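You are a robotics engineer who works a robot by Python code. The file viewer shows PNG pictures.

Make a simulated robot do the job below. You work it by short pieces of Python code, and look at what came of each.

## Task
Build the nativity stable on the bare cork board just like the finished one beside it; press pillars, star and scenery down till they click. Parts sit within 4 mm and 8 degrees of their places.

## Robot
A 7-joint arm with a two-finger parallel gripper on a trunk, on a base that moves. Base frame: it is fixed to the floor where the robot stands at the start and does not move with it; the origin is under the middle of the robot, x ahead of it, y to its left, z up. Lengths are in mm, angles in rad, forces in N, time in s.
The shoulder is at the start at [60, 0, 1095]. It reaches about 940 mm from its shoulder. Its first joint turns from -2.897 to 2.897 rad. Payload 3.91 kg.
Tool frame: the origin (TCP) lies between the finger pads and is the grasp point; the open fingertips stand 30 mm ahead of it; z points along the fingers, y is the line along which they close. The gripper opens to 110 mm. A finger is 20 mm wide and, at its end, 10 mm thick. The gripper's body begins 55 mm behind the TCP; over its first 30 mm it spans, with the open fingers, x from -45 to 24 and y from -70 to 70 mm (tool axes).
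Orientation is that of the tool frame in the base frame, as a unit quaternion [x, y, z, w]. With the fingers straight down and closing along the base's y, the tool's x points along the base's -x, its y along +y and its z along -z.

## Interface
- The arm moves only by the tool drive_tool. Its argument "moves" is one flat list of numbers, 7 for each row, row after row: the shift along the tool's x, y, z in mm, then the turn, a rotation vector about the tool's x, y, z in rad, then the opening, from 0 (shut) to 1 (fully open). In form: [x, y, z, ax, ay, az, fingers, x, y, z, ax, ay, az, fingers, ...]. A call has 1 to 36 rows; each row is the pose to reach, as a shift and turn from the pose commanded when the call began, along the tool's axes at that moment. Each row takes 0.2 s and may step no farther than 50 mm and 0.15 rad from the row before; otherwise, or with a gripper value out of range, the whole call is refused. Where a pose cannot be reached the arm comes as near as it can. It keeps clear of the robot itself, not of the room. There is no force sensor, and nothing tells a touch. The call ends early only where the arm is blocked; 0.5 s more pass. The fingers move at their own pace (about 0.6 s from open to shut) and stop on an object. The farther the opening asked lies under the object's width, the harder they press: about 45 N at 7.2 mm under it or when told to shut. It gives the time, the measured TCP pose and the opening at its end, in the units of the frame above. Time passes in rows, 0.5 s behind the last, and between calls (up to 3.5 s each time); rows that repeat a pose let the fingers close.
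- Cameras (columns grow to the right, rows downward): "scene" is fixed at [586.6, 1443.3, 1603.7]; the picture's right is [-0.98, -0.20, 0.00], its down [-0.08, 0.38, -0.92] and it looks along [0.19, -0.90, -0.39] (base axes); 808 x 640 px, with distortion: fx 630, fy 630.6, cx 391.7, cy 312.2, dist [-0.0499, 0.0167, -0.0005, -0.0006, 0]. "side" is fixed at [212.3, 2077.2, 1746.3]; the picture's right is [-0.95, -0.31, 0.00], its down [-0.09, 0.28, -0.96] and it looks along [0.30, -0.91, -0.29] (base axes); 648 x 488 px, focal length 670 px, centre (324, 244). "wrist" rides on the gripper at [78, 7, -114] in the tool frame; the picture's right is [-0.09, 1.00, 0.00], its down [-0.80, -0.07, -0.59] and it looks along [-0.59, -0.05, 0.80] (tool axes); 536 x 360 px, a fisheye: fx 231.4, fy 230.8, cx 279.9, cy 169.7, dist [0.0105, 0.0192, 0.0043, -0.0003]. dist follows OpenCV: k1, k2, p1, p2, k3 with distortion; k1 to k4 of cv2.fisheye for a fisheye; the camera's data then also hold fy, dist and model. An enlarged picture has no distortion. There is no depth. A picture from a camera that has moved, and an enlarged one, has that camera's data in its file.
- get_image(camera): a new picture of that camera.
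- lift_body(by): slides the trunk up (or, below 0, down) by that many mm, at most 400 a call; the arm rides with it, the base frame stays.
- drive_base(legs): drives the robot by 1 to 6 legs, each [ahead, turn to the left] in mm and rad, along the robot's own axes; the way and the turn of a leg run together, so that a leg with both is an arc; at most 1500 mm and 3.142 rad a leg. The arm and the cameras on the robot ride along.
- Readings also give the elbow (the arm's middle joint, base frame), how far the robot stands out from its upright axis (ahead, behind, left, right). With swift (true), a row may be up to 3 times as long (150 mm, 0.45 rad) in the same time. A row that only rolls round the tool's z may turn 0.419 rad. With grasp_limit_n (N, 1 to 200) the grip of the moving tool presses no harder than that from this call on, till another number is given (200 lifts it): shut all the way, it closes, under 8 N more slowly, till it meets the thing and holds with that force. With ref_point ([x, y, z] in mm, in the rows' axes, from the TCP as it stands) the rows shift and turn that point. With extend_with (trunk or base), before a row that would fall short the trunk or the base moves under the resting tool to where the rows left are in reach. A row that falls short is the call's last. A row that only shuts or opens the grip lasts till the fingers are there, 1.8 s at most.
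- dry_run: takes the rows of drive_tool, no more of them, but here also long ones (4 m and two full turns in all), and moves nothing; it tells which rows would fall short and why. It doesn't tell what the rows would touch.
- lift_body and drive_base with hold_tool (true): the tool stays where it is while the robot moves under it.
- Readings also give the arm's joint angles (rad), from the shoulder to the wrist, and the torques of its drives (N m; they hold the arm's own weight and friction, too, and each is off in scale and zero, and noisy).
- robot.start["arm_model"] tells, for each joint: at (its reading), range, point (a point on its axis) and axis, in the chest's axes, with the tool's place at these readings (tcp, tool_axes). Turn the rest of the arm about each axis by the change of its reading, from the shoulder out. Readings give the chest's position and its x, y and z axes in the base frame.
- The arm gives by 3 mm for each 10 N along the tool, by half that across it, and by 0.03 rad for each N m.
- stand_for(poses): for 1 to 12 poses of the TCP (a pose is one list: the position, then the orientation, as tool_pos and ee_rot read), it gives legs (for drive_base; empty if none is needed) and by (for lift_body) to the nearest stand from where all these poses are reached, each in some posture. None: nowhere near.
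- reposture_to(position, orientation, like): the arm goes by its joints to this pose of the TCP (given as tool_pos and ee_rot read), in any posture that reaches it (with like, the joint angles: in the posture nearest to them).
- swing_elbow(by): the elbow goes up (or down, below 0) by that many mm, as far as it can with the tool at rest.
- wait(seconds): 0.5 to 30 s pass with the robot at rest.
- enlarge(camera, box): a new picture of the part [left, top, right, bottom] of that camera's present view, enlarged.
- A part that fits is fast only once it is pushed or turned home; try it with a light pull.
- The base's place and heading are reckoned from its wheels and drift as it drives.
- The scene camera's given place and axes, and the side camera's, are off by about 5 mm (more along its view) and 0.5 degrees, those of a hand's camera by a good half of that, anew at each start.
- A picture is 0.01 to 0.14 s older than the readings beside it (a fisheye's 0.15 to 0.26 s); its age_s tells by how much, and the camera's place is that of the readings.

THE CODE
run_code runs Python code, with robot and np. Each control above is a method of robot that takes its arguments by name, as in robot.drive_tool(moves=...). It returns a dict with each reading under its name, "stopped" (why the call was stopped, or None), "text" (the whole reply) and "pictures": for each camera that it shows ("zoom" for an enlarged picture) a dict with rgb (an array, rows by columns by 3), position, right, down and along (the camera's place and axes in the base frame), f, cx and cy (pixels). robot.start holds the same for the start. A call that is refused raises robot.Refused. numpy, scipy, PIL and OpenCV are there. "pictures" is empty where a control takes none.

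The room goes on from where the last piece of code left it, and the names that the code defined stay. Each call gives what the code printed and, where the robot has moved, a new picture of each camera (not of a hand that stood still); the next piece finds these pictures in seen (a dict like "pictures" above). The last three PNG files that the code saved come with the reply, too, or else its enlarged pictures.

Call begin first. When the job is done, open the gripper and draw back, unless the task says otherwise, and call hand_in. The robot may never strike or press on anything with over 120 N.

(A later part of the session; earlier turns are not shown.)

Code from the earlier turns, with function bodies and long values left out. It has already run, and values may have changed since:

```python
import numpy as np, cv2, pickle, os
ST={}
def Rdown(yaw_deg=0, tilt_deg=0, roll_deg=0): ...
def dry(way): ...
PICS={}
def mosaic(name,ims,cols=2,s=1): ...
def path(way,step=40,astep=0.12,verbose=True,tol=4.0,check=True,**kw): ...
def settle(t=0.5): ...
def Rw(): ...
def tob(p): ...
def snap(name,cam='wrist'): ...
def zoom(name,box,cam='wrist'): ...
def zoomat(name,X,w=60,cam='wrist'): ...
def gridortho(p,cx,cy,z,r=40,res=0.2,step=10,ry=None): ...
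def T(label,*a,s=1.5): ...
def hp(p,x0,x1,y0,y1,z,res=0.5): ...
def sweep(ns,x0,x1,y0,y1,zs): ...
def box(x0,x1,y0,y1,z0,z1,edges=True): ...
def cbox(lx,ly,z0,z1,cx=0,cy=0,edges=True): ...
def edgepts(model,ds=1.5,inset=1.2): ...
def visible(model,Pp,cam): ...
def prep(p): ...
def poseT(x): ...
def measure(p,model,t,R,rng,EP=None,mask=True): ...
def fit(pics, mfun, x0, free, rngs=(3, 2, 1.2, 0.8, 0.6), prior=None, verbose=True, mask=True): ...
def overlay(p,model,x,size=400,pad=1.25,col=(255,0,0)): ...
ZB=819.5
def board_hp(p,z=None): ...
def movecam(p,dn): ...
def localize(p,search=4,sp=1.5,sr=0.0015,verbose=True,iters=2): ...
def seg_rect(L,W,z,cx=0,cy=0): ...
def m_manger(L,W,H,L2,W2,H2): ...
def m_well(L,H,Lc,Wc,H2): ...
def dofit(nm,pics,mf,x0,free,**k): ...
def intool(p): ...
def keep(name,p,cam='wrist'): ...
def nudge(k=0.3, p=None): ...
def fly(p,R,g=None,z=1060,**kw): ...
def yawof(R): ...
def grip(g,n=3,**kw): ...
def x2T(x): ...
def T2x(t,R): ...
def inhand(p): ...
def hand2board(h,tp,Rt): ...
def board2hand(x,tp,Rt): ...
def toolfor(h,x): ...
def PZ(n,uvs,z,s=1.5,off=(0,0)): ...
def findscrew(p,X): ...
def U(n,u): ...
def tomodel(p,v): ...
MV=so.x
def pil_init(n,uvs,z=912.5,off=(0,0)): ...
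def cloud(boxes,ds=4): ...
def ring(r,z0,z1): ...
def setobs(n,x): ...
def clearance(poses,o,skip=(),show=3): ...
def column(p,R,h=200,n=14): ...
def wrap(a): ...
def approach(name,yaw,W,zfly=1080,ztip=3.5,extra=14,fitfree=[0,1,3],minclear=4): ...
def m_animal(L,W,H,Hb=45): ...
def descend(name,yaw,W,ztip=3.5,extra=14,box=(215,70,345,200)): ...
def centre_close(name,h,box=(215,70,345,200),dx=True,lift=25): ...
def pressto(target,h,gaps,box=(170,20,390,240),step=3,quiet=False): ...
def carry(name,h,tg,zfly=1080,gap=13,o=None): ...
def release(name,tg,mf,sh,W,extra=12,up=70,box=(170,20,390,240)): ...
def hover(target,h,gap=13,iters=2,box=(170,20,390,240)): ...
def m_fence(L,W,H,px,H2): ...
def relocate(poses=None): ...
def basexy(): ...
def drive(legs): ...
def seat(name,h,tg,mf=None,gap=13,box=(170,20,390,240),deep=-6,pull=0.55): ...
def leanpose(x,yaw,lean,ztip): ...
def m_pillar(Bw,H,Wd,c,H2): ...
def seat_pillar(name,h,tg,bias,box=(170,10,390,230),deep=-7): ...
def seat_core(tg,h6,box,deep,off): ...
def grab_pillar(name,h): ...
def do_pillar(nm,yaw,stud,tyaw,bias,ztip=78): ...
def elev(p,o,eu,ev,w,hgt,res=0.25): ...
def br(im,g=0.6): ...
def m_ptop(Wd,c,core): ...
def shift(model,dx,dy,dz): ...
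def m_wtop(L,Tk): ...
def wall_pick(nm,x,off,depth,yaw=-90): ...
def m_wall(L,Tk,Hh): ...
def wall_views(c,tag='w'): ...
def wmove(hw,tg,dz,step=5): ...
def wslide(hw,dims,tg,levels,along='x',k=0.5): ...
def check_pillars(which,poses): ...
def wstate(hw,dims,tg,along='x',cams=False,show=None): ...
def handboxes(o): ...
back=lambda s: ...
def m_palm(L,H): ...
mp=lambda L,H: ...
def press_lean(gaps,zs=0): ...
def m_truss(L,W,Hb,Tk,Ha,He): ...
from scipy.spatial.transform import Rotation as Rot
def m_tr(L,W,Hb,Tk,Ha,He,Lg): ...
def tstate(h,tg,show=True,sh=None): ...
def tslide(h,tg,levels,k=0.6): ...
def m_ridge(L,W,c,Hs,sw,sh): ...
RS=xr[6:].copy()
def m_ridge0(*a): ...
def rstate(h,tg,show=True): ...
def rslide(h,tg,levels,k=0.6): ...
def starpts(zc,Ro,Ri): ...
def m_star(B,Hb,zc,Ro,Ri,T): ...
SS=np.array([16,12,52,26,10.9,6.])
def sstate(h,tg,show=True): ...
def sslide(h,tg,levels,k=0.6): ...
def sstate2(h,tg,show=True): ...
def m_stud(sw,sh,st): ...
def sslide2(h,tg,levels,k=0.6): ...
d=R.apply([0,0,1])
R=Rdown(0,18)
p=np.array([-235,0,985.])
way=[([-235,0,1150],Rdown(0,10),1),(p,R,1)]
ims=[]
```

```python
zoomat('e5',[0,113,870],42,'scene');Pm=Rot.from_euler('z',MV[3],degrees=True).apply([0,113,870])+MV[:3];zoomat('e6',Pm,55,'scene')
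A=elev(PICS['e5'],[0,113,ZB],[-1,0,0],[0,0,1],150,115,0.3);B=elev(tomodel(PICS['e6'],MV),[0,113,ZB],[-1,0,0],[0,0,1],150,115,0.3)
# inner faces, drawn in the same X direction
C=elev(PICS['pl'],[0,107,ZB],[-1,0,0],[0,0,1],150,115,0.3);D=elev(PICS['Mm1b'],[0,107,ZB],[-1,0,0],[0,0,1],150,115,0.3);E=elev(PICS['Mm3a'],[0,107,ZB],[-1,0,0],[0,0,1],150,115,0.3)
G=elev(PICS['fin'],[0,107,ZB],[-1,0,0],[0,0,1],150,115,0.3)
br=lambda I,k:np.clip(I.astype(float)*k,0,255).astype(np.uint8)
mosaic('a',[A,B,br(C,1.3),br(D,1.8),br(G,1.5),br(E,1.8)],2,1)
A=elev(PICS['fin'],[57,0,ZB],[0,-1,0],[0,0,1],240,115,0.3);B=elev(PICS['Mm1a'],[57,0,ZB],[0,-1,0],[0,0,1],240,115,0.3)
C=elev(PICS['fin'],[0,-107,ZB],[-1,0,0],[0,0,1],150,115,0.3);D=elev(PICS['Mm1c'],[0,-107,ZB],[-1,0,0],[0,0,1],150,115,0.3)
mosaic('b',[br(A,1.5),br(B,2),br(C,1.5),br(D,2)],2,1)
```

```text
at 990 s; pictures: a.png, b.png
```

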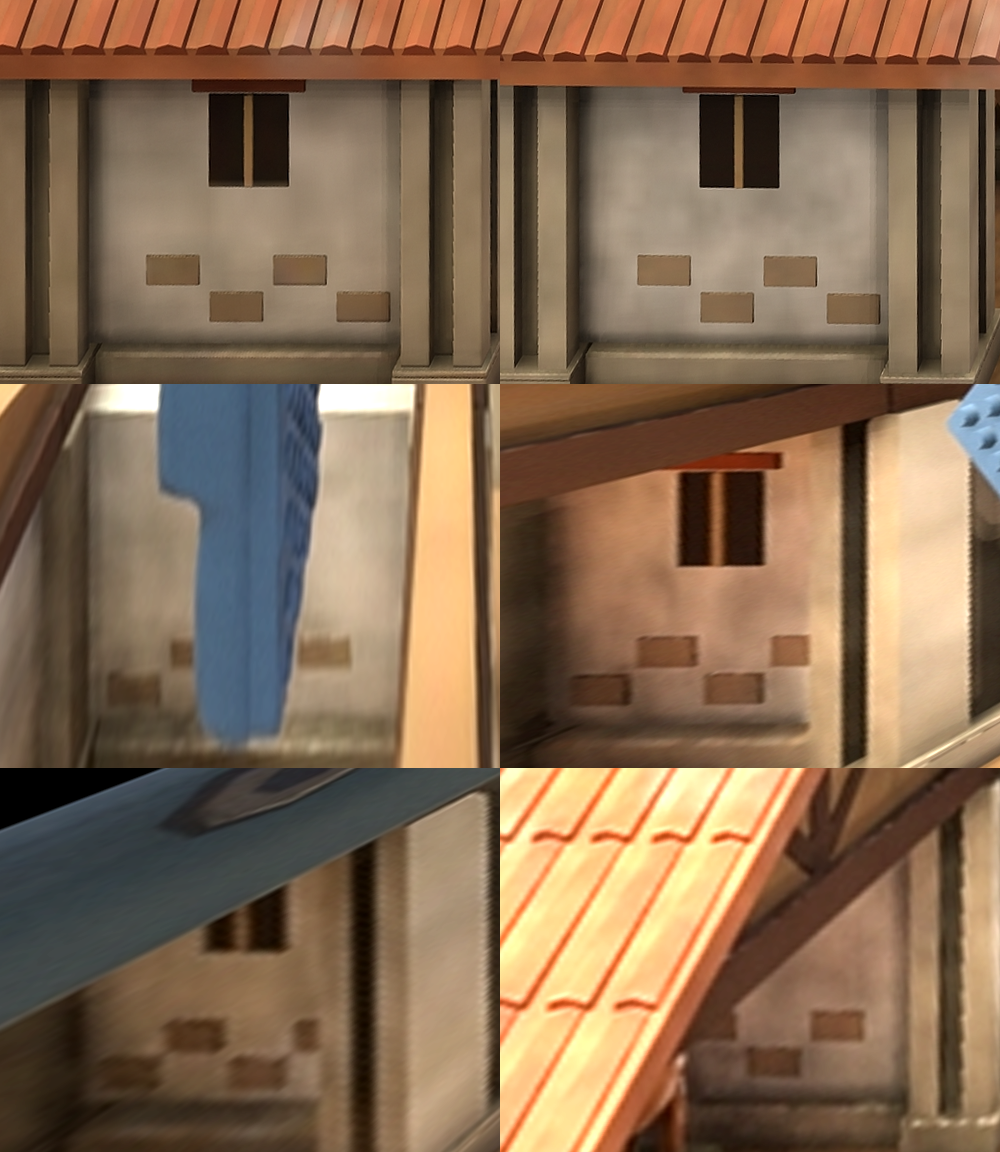

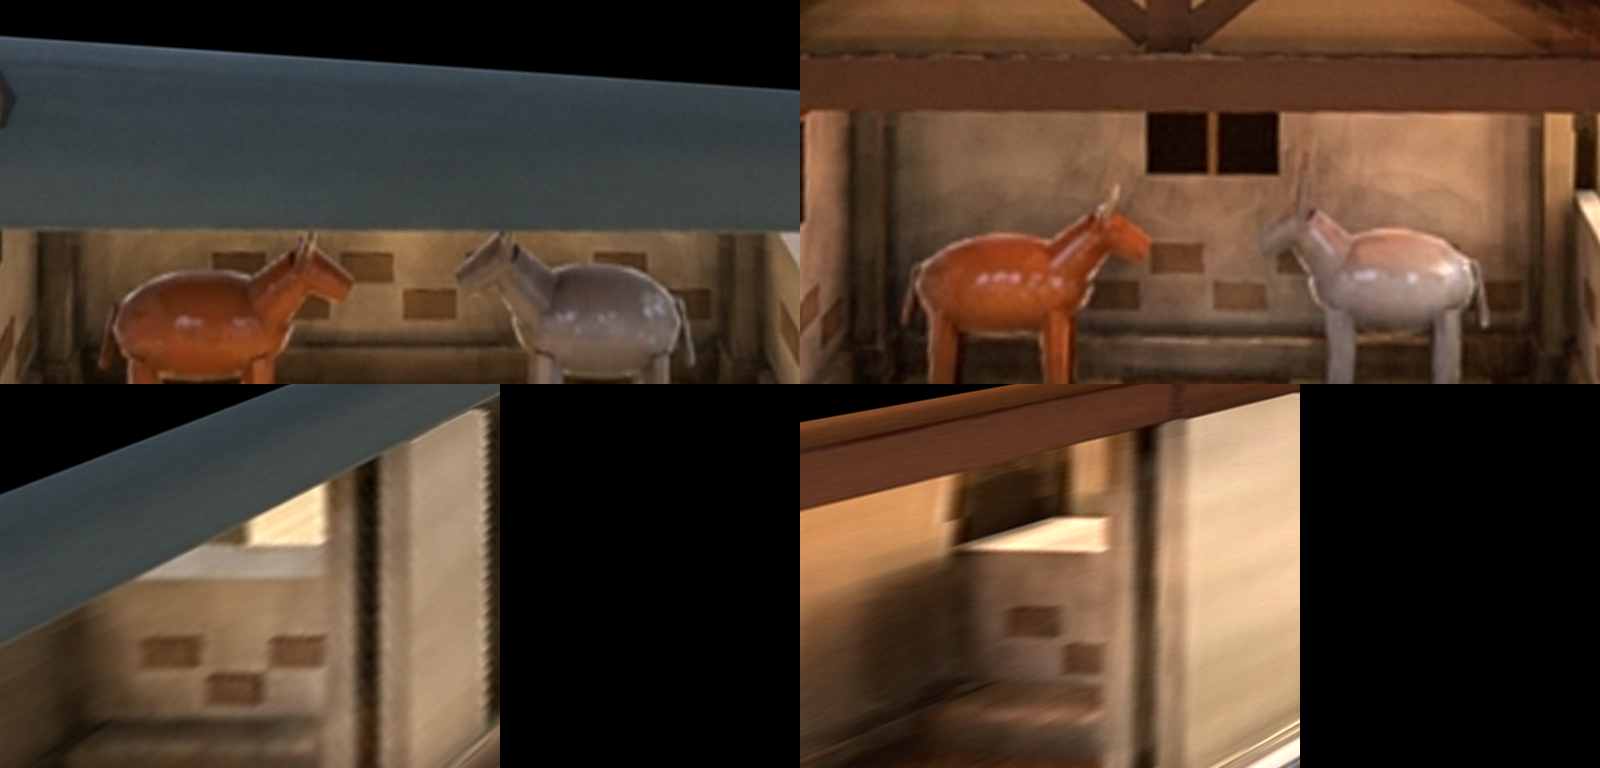

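```python
path([([-260,0,1150],Rdown(0,8),1),([-260,0,1250],Rdown(0),1)],tol=8,step=30);settle()
def m_frame():
    m=[]
    for a in(60,-60):
        for b in(110,-110):
            m+=[box(a-14,a+14,b-14,b+14,0,12),box(a-12,a+12,b-12,b+12,12,110)]
    m+=[box(-52,52,107,113,0,110,edges=False),box(57,63,-102,102,0,110,edges=False),box(-90,90,-146,146,112,120,edges=False)]
    return m
zoomat('e1',[-10,0,960],88,'scene');zoomat('e2',[-10,0,960],75,'side');zoomat('e3',[MV[0],MV[1],1100],125,'scene');zoomat('e4',[MV[0],MV[1],1100],95,'side')
ims=[]
for nm,ps in [('mine',[PICS['e1'],PICS['e2']]),('model',[tomodel(PICS['e3'],MV),tomodel(PICS['e4'],MV)])]:
    xf=fit(ps,m_frame,[0,0,ZB,0,0,0],[0,1,2,3],rngs=(3,2,1.2,0.8,0.5),verbose=False)
    xr_=fit(ps,m_ridge0,[xf[0],xf[1],xf[2]+214,xf[3],0,0,*RS],[0,2],rngs=(2,1.2,0.8,0.5),verbose=False)
    xs_=fit(ps,m_star,[xf[0],xf[1],xf[2]+214,xf[3]+90,0,0,*SS],[0,2,3],rngs=(2,1.2,0.8,0.5),verbose=False)
    print(nm,'frame',xf[:4].round(2),'roof rel',(xr_[:3]-xf[:3]).round(2),'star rel',(xs_[:4]-xf[:4]).round(2))
    ims+=[overlay(p,m_frame,xf,600,1.1) for p in ps]
mosaic('a',ims,2,1)
```

```text
t 992.3 p [-261.589    0.896 1249.607] err [-1.589  0.896 -0.393] rerr(deg) [0.34 0.05 0.06] open 109.9 q [0.649, -0.187, 0.567, 1.888, 0.106, 1.408, -0.093]
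mine frame [ -0.26   0.64 819.52  -0.06] roof rel [ -0.28   0.   214.1 ] star rel [ -0.4    0.   214.37  90.62]
model frame [  2.83  -4.52 817.14  -0.78] roof rel [  0.57   0.   214.24] star rel [  0.71   0.   214.86  90.  ]
at 993 s; pictures: scene, wrist, side, a.png
```

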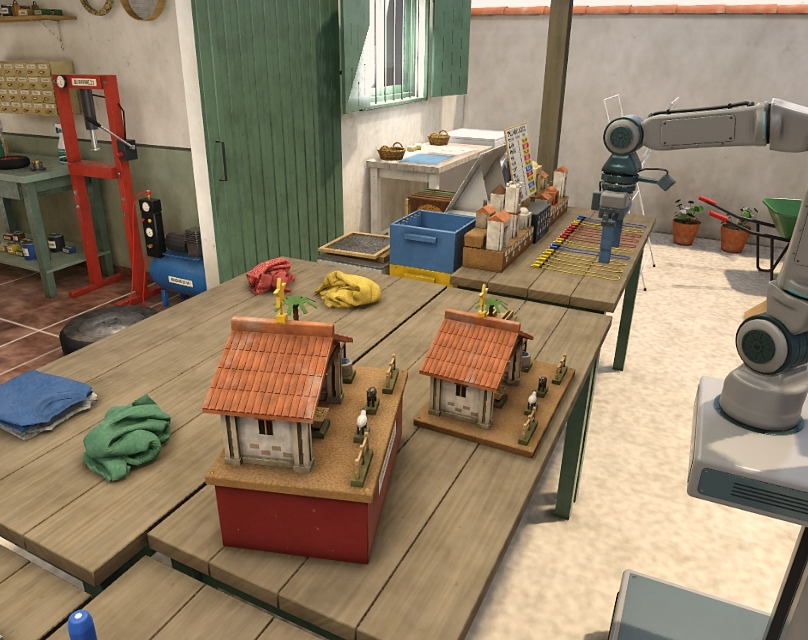

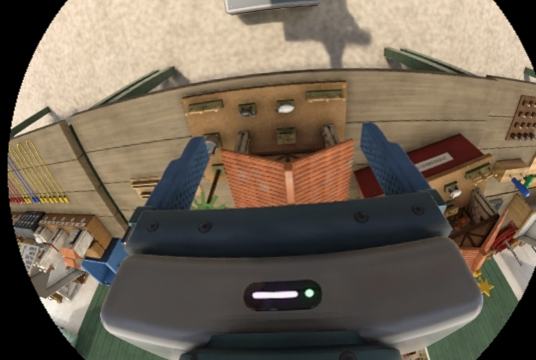

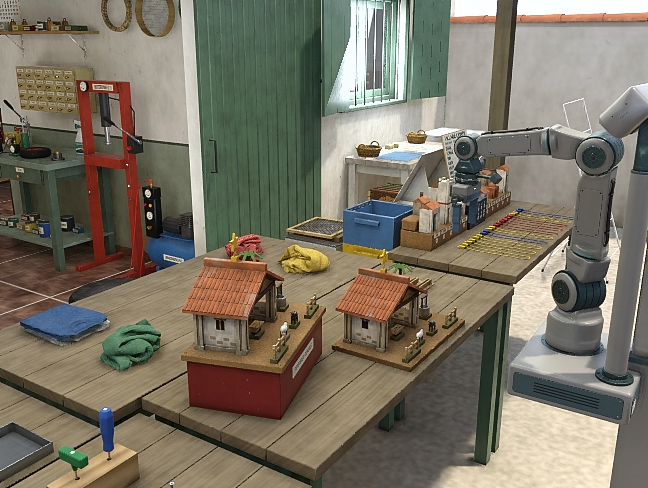

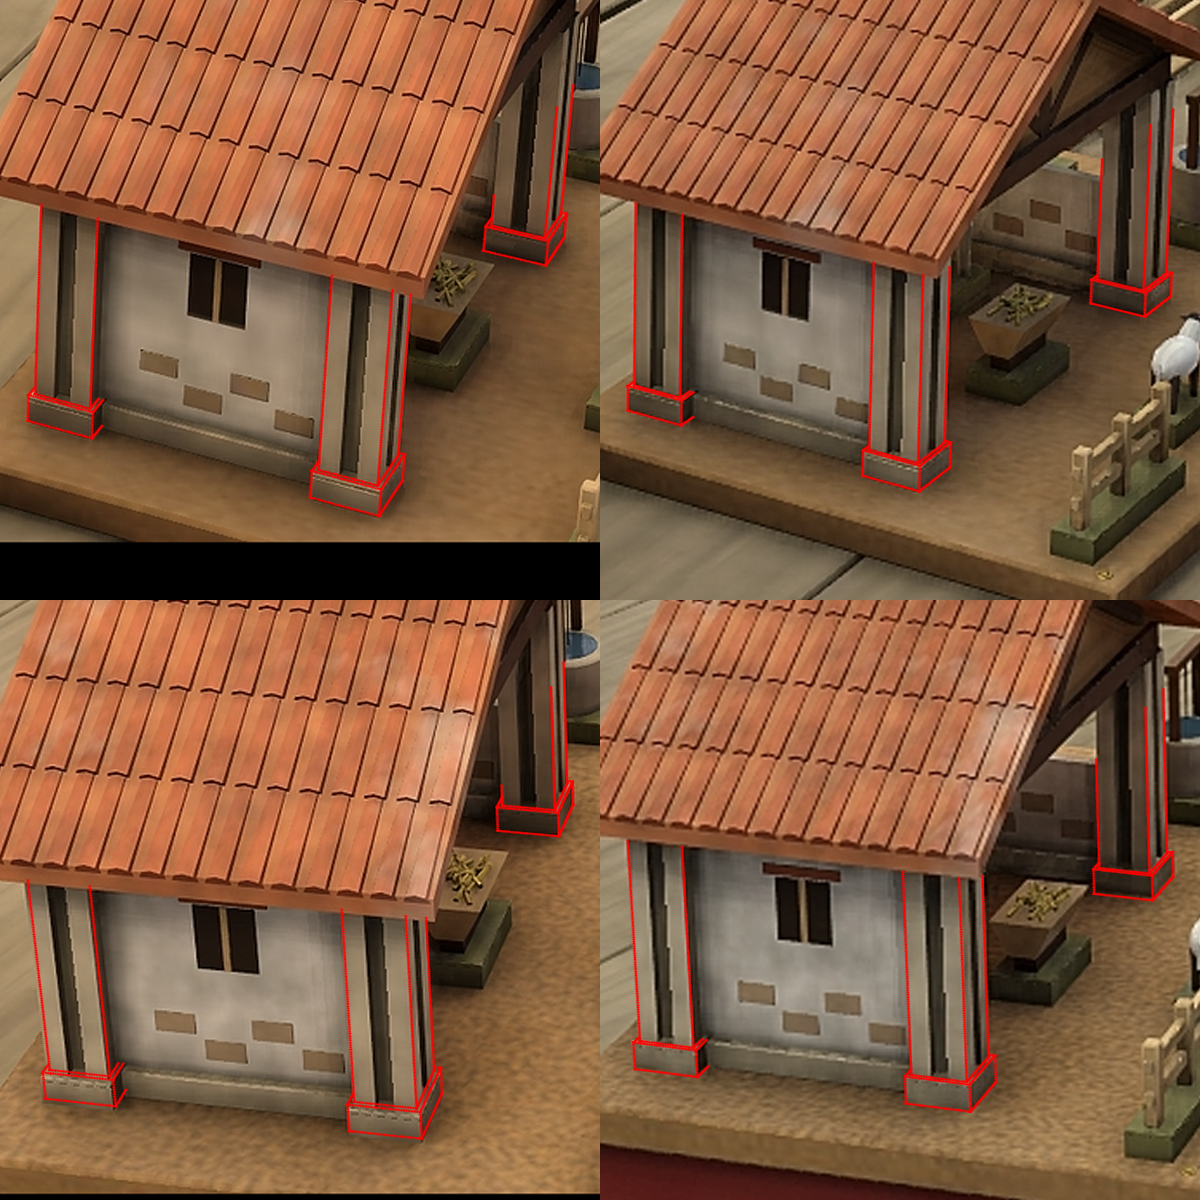

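Request:
hand_in()

```text
Handed in.
```

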